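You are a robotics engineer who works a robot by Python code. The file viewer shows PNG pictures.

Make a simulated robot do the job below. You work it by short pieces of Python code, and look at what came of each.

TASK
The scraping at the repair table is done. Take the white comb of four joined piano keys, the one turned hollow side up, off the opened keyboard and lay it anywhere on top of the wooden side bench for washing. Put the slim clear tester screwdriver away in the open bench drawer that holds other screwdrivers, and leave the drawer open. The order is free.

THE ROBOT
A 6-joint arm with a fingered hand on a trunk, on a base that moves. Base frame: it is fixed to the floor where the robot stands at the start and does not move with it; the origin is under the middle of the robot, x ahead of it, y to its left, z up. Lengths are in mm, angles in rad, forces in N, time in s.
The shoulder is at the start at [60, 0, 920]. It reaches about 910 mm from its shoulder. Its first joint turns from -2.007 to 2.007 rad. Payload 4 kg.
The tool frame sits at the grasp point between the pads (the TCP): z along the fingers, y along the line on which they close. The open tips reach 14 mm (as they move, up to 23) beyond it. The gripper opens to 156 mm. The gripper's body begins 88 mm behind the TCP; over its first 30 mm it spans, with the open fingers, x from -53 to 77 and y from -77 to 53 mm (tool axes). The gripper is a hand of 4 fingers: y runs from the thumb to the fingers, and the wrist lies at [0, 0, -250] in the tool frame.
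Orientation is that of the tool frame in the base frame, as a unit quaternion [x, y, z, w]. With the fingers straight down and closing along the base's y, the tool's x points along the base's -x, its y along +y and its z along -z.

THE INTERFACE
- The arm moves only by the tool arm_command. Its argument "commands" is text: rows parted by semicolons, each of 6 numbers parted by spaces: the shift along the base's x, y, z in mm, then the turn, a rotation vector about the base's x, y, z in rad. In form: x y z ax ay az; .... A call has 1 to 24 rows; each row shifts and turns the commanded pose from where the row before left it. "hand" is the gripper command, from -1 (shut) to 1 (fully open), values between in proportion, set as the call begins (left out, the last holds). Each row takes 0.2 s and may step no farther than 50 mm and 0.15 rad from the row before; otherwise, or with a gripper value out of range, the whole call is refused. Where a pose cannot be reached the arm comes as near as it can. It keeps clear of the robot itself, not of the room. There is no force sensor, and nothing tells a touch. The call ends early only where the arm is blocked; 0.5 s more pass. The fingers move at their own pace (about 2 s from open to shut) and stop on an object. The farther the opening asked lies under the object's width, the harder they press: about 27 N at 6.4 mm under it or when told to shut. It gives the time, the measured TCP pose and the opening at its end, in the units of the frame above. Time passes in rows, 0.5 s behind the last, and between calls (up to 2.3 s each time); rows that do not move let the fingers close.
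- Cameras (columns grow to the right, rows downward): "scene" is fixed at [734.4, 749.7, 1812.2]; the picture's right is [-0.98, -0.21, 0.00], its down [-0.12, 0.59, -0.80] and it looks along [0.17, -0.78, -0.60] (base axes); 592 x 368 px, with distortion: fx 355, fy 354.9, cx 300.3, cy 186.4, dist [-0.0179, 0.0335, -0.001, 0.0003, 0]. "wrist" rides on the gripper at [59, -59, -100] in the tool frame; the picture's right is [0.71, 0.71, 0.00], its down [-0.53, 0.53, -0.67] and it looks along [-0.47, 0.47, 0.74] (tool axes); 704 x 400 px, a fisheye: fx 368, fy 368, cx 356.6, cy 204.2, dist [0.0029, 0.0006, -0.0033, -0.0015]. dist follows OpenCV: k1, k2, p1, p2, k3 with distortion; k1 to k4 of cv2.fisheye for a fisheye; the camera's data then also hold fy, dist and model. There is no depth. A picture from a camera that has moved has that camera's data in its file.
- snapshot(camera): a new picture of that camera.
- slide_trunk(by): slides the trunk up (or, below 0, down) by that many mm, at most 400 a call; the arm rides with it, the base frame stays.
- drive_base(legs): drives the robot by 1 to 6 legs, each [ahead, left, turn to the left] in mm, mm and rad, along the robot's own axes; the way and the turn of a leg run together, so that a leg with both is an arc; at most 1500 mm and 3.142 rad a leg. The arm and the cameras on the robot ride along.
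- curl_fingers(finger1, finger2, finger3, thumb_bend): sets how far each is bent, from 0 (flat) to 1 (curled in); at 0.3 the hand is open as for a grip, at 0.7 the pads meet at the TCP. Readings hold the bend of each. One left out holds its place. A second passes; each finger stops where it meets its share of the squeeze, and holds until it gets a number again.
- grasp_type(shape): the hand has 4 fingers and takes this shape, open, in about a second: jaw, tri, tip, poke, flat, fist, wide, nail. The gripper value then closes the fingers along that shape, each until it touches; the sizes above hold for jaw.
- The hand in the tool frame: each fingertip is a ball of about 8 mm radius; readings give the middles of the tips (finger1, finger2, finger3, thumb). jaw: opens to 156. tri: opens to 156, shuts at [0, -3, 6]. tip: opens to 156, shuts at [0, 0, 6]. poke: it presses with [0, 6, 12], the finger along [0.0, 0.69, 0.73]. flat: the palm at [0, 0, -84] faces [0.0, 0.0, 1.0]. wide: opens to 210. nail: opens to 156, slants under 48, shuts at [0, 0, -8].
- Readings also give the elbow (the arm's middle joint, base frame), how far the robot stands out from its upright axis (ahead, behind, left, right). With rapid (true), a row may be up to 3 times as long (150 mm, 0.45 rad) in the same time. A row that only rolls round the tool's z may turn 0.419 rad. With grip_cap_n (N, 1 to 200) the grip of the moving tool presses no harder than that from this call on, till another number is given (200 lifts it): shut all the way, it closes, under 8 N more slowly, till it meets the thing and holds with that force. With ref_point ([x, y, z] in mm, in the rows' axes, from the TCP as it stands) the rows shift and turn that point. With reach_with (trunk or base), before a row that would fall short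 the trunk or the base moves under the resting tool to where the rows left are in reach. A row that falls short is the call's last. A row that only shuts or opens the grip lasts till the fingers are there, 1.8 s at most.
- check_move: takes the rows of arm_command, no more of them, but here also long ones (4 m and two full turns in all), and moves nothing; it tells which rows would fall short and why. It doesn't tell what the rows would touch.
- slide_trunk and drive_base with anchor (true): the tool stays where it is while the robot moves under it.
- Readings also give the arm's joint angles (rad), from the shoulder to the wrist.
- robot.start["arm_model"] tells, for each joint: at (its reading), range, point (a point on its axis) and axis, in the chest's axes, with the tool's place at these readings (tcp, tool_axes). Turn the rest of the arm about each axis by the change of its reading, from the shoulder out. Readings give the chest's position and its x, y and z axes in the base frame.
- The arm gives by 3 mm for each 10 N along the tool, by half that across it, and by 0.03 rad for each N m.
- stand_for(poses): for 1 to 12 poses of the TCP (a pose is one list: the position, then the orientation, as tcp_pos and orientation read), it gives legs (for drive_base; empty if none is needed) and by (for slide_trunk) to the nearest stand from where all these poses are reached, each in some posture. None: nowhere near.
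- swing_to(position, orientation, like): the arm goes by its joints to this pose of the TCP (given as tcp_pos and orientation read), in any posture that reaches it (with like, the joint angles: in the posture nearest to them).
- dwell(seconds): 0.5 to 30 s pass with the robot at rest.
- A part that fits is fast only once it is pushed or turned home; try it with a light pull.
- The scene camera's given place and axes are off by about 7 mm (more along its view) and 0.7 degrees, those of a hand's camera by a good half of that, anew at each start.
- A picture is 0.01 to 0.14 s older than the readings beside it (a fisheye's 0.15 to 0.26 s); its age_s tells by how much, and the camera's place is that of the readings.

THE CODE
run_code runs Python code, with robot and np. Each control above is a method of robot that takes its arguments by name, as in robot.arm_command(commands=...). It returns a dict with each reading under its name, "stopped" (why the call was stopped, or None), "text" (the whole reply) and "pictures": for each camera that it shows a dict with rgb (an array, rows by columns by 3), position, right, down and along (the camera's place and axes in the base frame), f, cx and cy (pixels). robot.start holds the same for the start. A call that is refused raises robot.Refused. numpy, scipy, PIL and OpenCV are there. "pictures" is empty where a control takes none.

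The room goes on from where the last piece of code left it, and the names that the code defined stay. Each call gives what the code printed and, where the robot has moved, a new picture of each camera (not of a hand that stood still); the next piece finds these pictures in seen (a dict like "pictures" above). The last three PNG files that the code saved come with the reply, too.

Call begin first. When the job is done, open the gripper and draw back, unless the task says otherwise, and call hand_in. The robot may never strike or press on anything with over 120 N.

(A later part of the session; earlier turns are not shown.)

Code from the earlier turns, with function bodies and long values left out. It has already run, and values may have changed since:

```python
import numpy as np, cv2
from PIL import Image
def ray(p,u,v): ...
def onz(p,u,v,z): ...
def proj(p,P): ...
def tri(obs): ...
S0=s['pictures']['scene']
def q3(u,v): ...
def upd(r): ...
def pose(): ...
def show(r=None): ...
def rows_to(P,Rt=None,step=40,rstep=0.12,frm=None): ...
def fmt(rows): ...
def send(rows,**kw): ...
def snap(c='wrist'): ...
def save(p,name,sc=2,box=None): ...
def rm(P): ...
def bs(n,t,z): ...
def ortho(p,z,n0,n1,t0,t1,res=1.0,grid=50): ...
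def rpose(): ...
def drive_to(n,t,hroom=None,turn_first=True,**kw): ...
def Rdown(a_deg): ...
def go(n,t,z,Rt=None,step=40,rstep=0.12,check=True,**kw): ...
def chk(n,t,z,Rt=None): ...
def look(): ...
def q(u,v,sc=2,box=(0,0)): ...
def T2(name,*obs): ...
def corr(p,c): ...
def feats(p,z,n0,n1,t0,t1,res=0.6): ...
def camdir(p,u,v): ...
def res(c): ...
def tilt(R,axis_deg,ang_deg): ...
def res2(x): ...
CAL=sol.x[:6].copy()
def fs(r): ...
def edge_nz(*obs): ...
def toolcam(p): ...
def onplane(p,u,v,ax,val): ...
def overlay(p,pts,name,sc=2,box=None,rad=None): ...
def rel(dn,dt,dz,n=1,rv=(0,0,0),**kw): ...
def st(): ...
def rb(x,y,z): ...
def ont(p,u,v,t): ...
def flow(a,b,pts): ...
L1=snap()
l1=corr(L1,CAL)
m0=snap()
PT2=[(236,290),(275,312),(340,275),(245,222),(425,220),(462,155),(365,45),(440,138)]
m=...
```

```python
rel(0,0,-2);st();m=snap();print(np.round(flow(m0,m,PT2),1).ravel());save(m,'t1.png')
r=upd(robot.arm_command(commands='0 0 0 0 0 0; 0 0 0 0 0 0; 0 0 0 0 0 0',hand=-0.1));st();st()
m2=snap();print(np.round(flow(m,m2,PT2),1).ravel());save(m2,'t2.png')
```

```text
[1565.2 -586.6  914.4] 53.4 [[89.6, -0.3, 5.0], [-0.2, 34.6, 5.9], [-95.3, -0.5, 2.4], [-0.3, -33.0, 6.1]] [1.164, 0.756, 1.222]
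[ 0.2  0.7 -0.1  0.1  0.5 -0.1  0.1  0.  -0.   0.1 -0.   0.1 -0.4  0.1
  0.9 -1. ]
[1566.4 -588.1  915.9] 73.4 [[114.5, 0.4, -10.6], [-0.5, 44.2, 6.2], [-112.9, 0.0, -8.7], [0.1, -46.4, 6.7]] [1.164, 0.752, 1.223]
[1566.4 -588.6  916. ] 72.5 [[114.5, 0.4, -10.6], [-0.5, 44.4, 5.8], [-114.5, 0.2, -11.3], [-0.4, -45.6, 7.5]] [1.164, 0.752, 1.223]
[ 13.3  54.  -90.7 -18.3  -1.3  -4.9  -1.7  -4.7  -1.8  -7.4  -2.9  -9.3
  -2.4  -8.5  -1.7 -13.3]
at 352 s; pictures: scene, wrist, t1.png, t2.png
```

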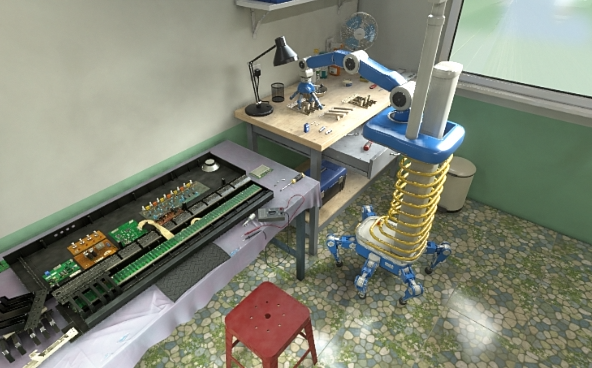

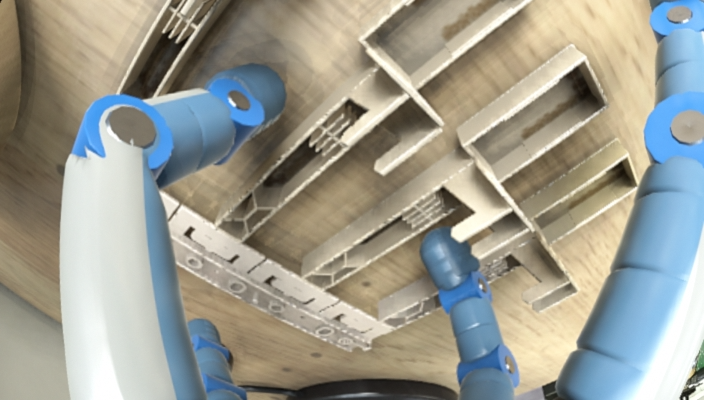

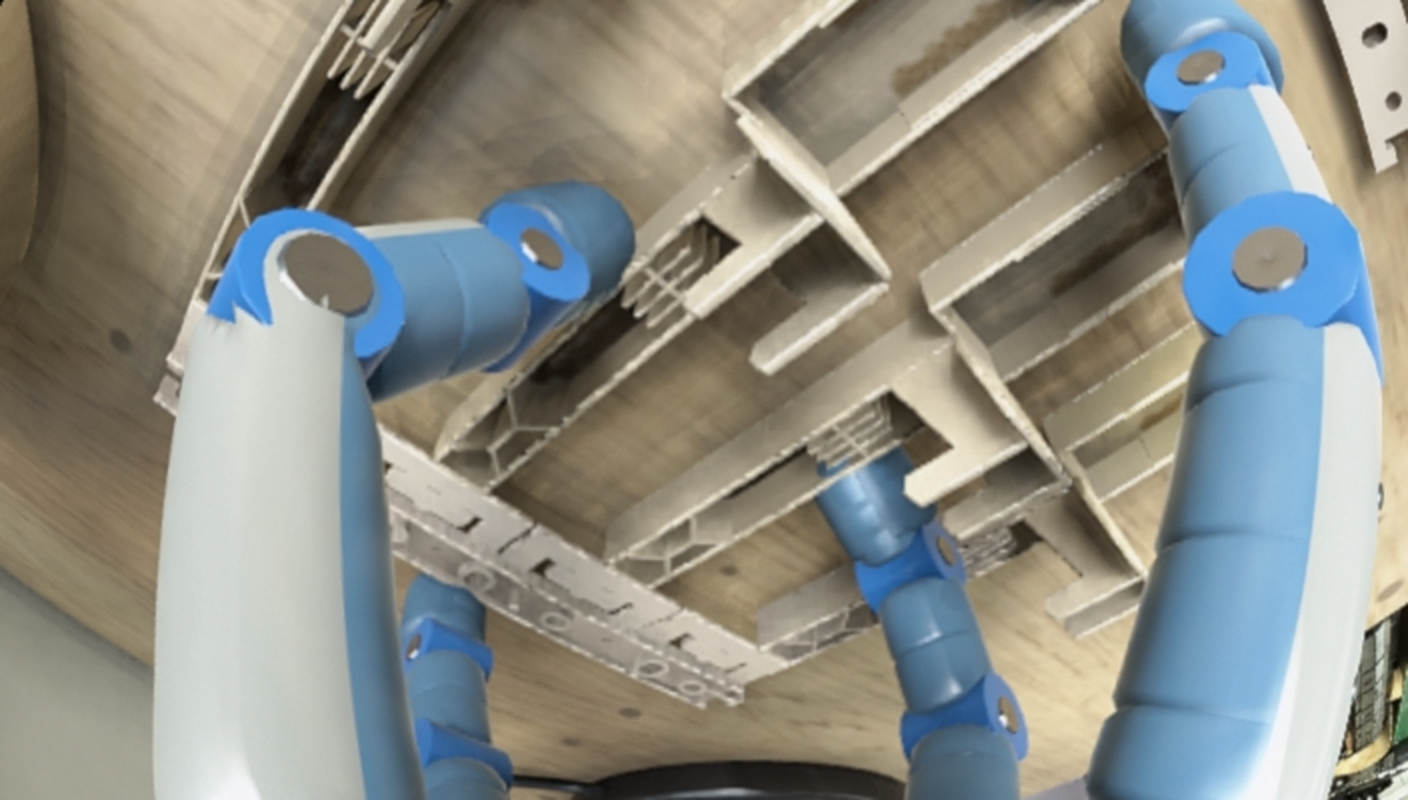

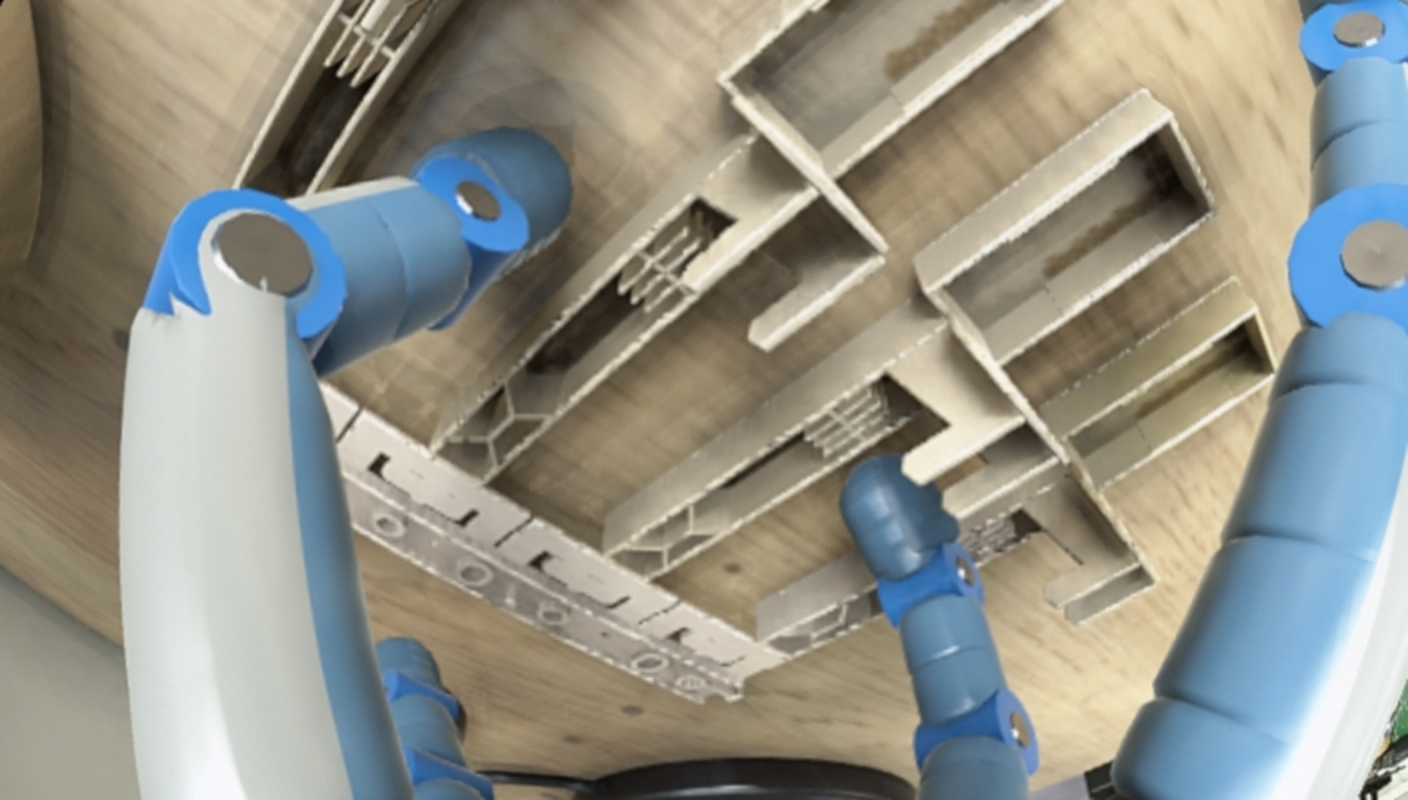

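```python
rel(0,0,30,5);rel(0,0,45,3);st();save(snap(),'t1.png')
go(1430,-590,1040,Rdown(90),step=25)
upd(robot.grasp_type(shape='jaw'))
go(1400,-590,1050,Rdown(45),step=25);Z1=look();save(Z1,'t2.png')
```

```text
[1563.9 -586.8  987.1] 70.8 [[114.5, 0.4, -10.6], [0.0, 43.5, 5.9], [-114.5, 0.2, -11.3], [-0.1, -42.9, 5.4]] [1.068, 0.724, 1.353]
tcp [1433.  -591.  1038.1] err 3.7 rot err 0.008 w 70.8 [0.124, 0.497, 0.0, 1.546, -0.003, 1.101, -1.696]
tcp [1397.1 -589.5 1053. ] err 4.2 rot err 0.009 w 155.4 [0.131, 0.367, 0.0, 1.7, -0.002, 1.066, -0.922]
at 360 s; pictures: scene, wrist, t1.png, t2.png
```

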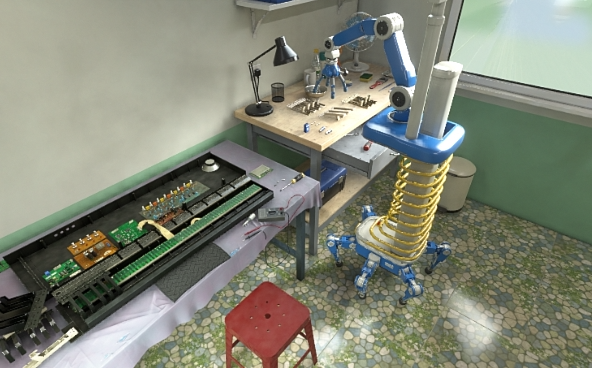

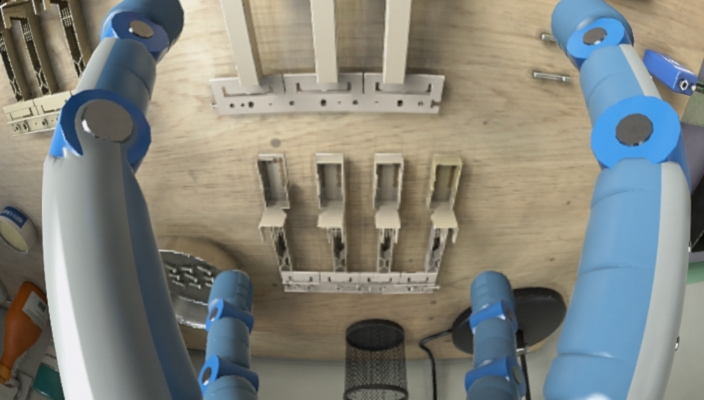

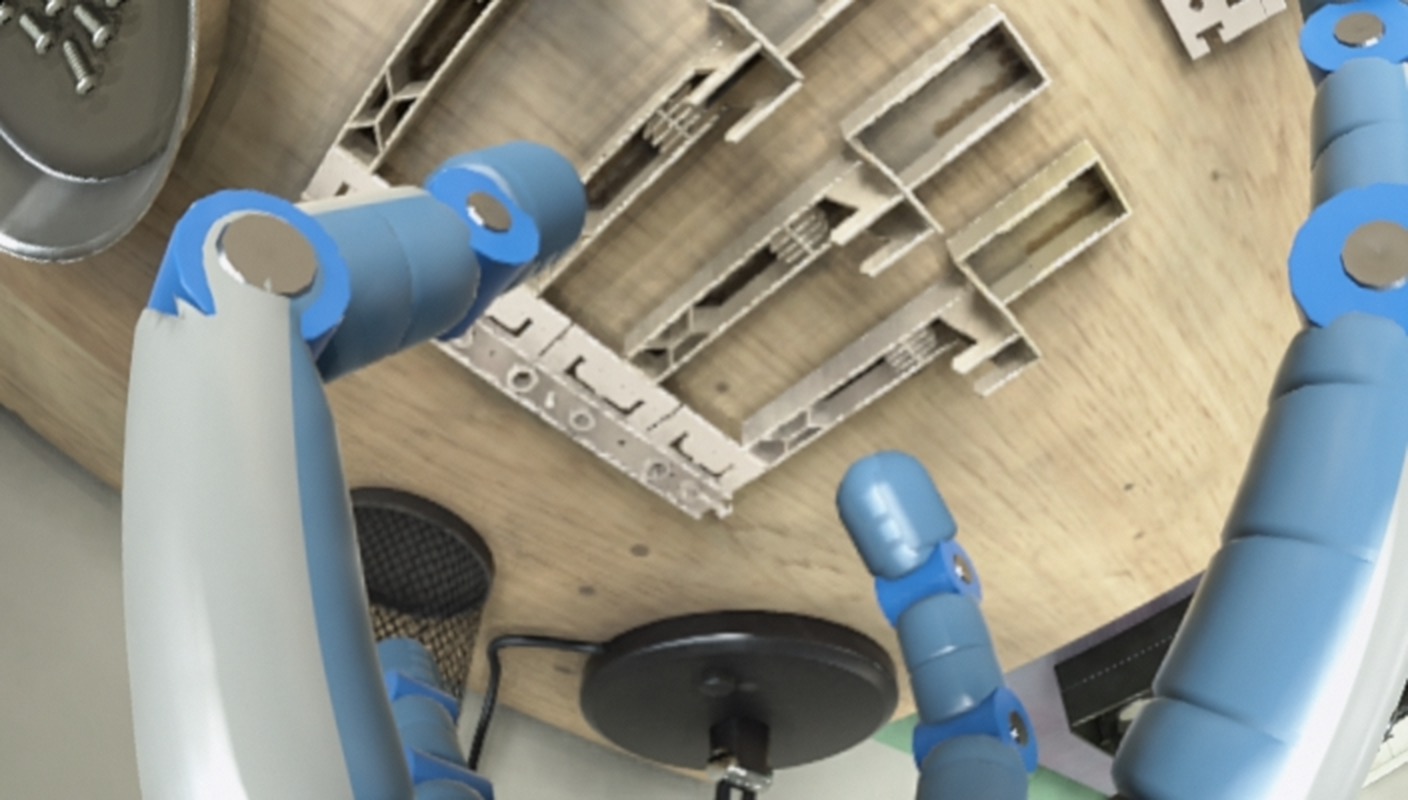

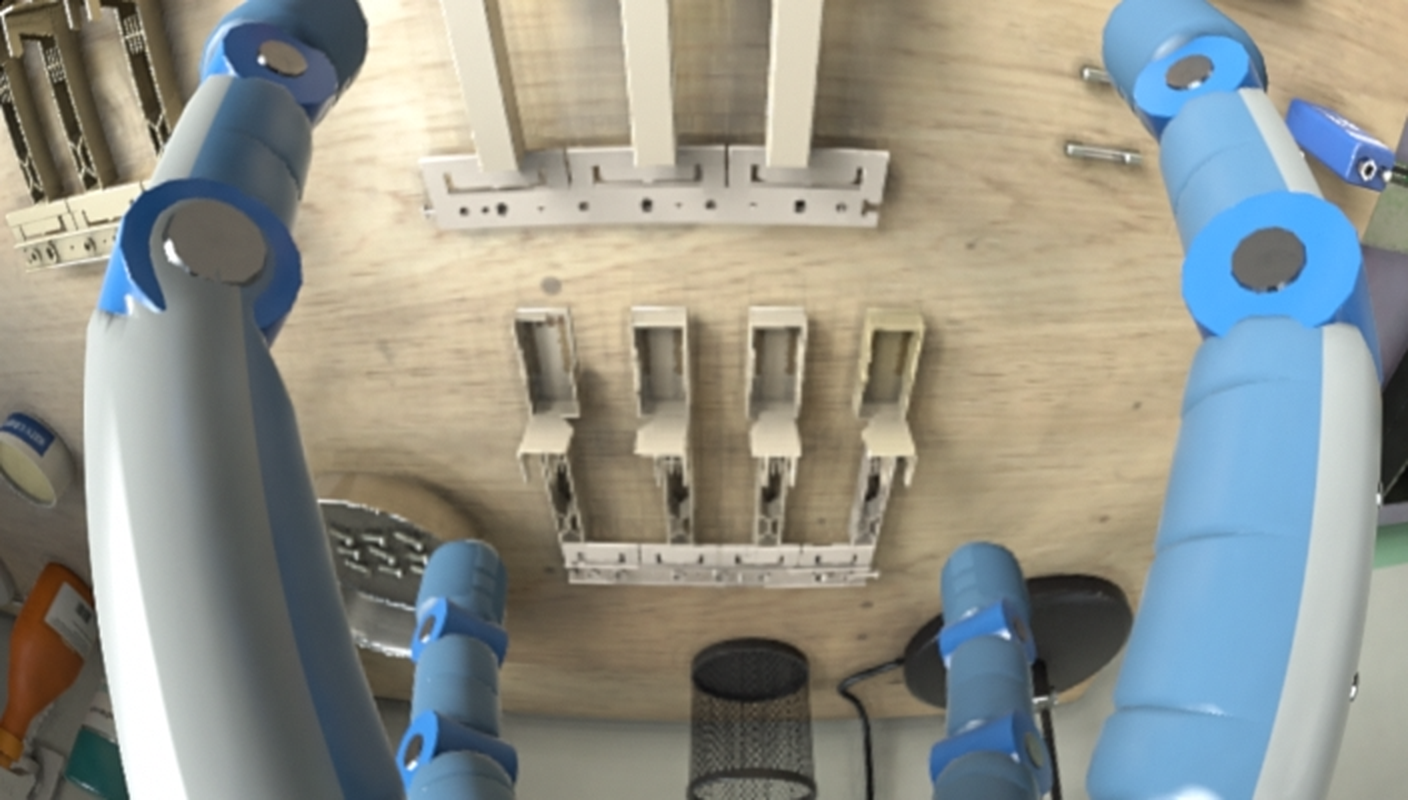

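```python
go(1300,-590,1080,Rdown(45),step=30)
drive_to(620,-522)
go(1050,-700,1060,Rdown(45),step=30);Z2=look();save(Z2,'t1.png')
go(1000,-560,1120,Rdown(45),step=30)
drive_to(250,-522)
SE=snap('scene')
A=S0['rgb'].astype(float);B=SE['rgb'].astype(float)
d=np.clip(np.abs(A-B*A[100:300,:330].mean()/B[100:300,:330].mean()).max(2)*3,0,255).astype(np.uint8)
Image.fromarray(d).resize((592*2,368*2),Image.LANCZOS).save('t2.png');save(SE,'t3.png',3)
```

```text
tcp [1301.3 -591.1 1079. ] err 2.0 rot err 0.003 w 155.4 [0.168, 0.058, 0.0, 2.023, -0.002, 1.059, -0.962]
base room [ 620.4 -526.2    0. ] -0.40107045659157664
tcp [1047.9 -700.5 1060.5] err 2.3 rot err 0.003 w 155.4 [0.435, 0.182, 0.0, 1.93, 0.0, 1.03, -1.229]
tcp [1002.2 -561.9 1117.5] err 3.8 rot err 0.003 w 155.4 [0.101, -0.152, 0.0, 2.126, -0.003, 1.168, -0.894]
base room [ 235.  -515.1    0. ] -0.5729577951308238
at 375 s; pictures: scene, wrist, t1.png, t2.png, t3.png
```

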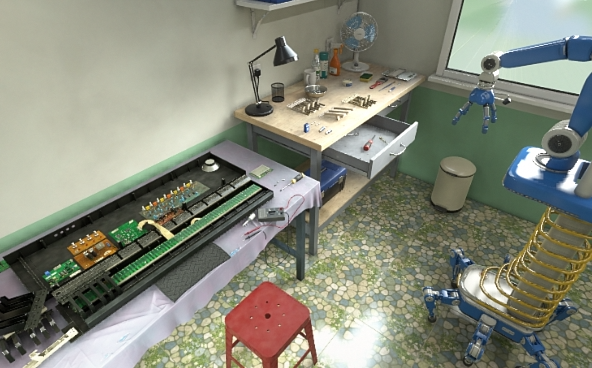

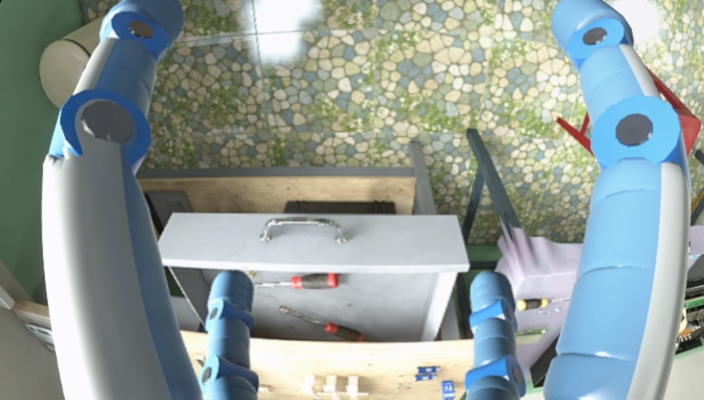

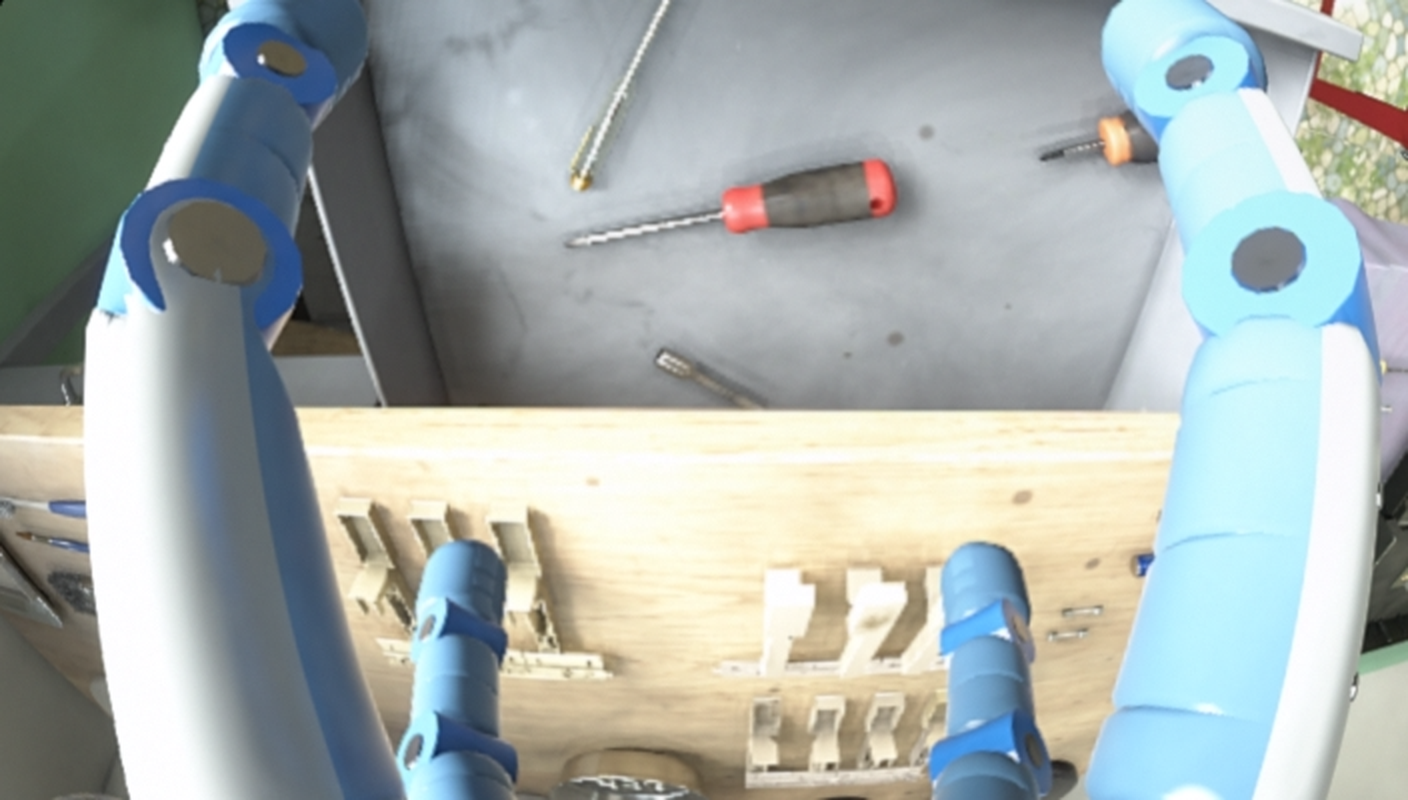

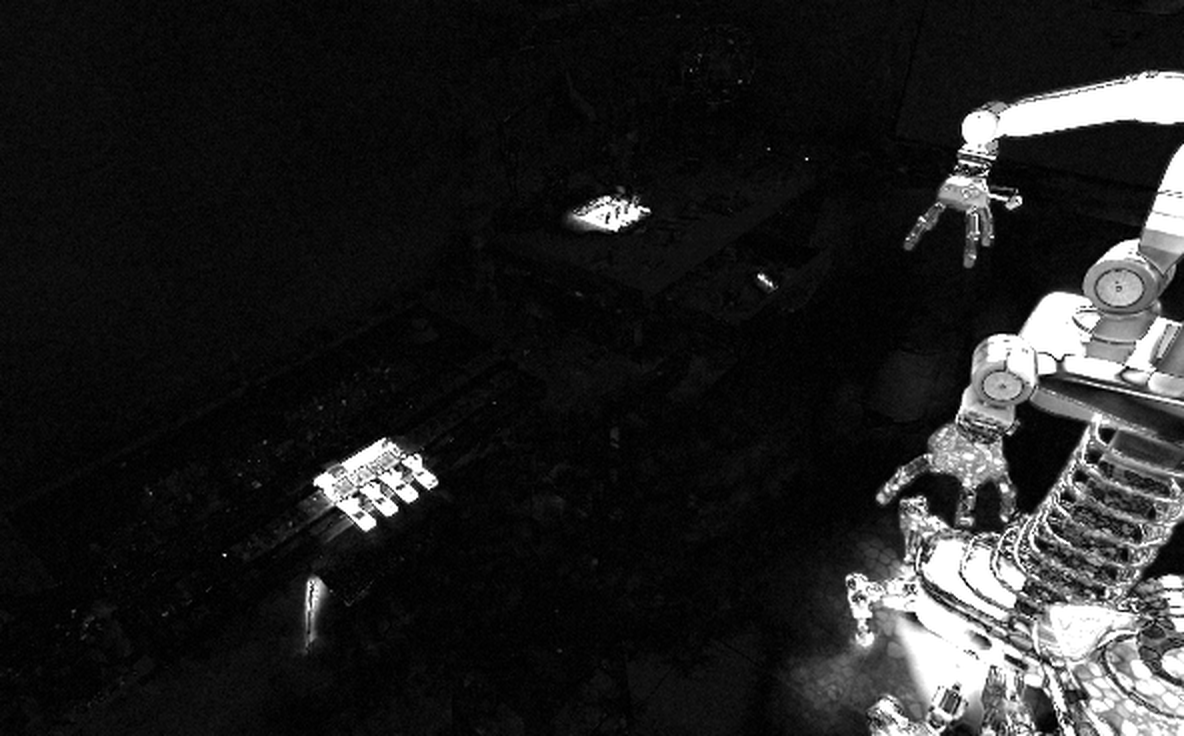

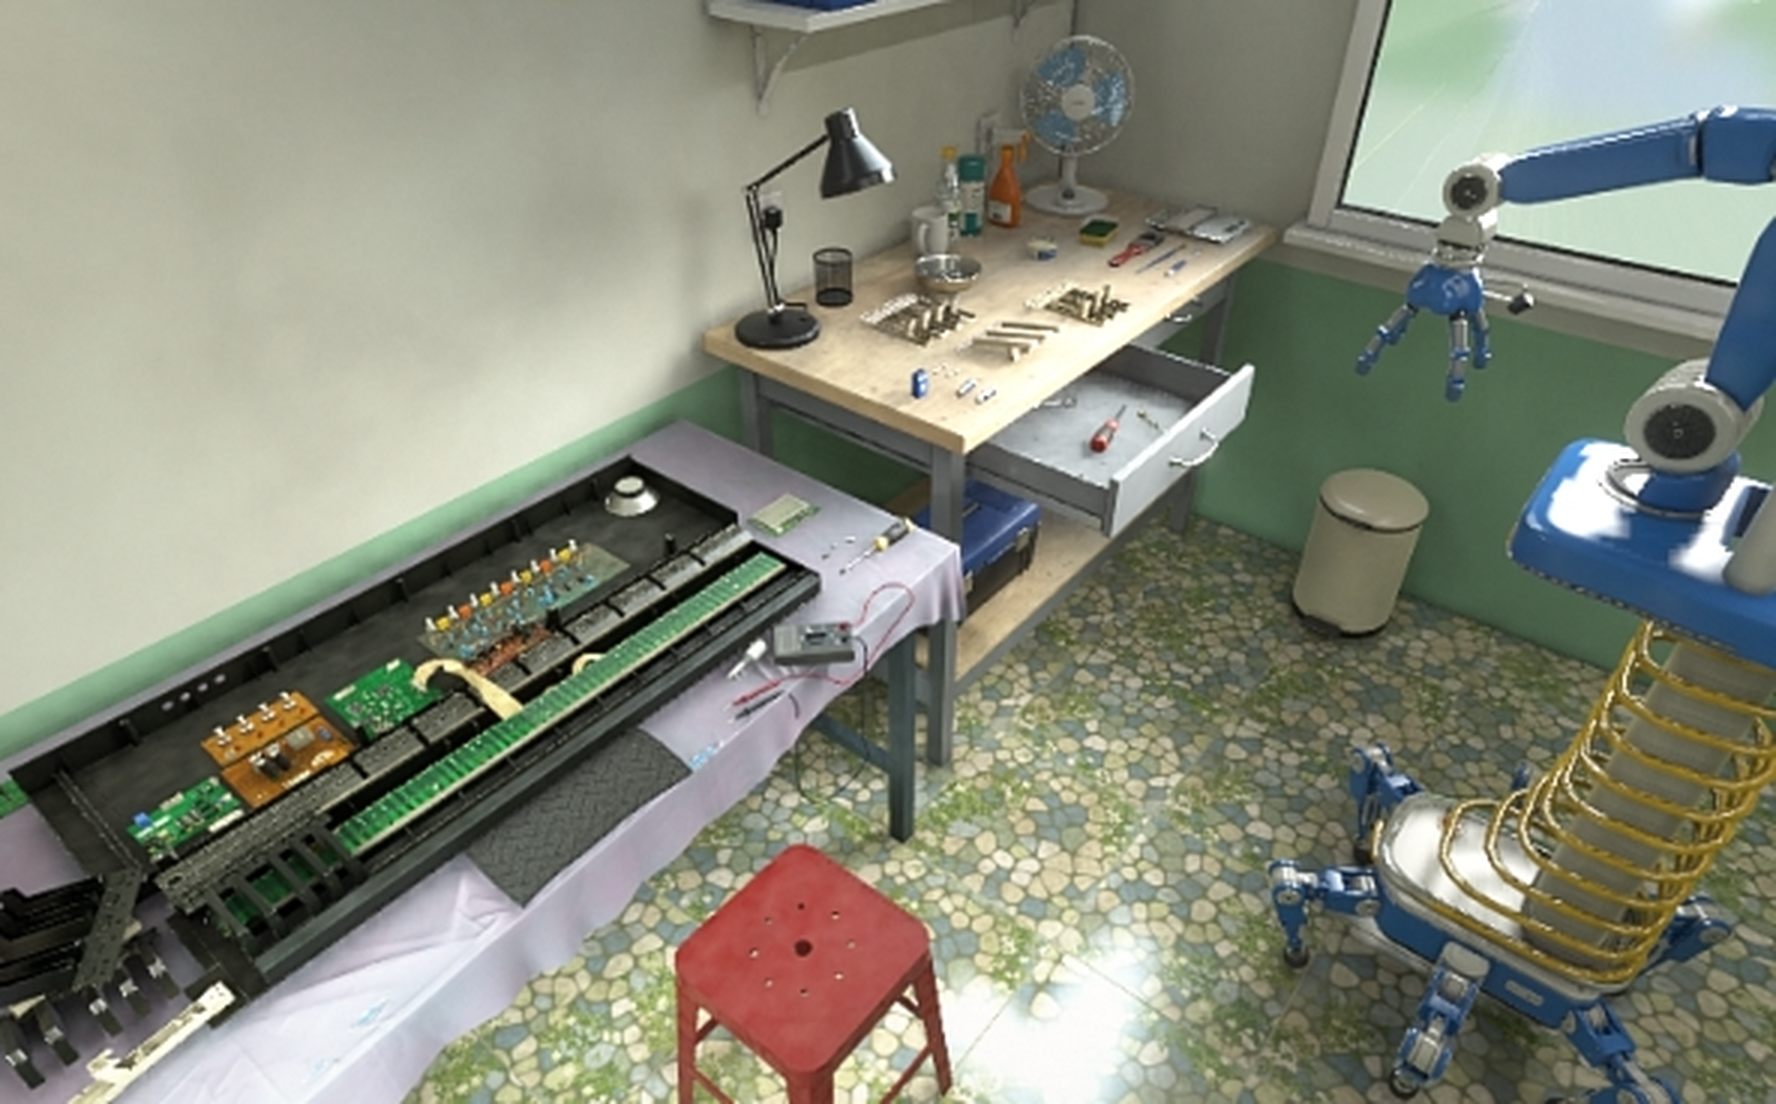

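Request:
hand_in()

```text
Handed in.
```

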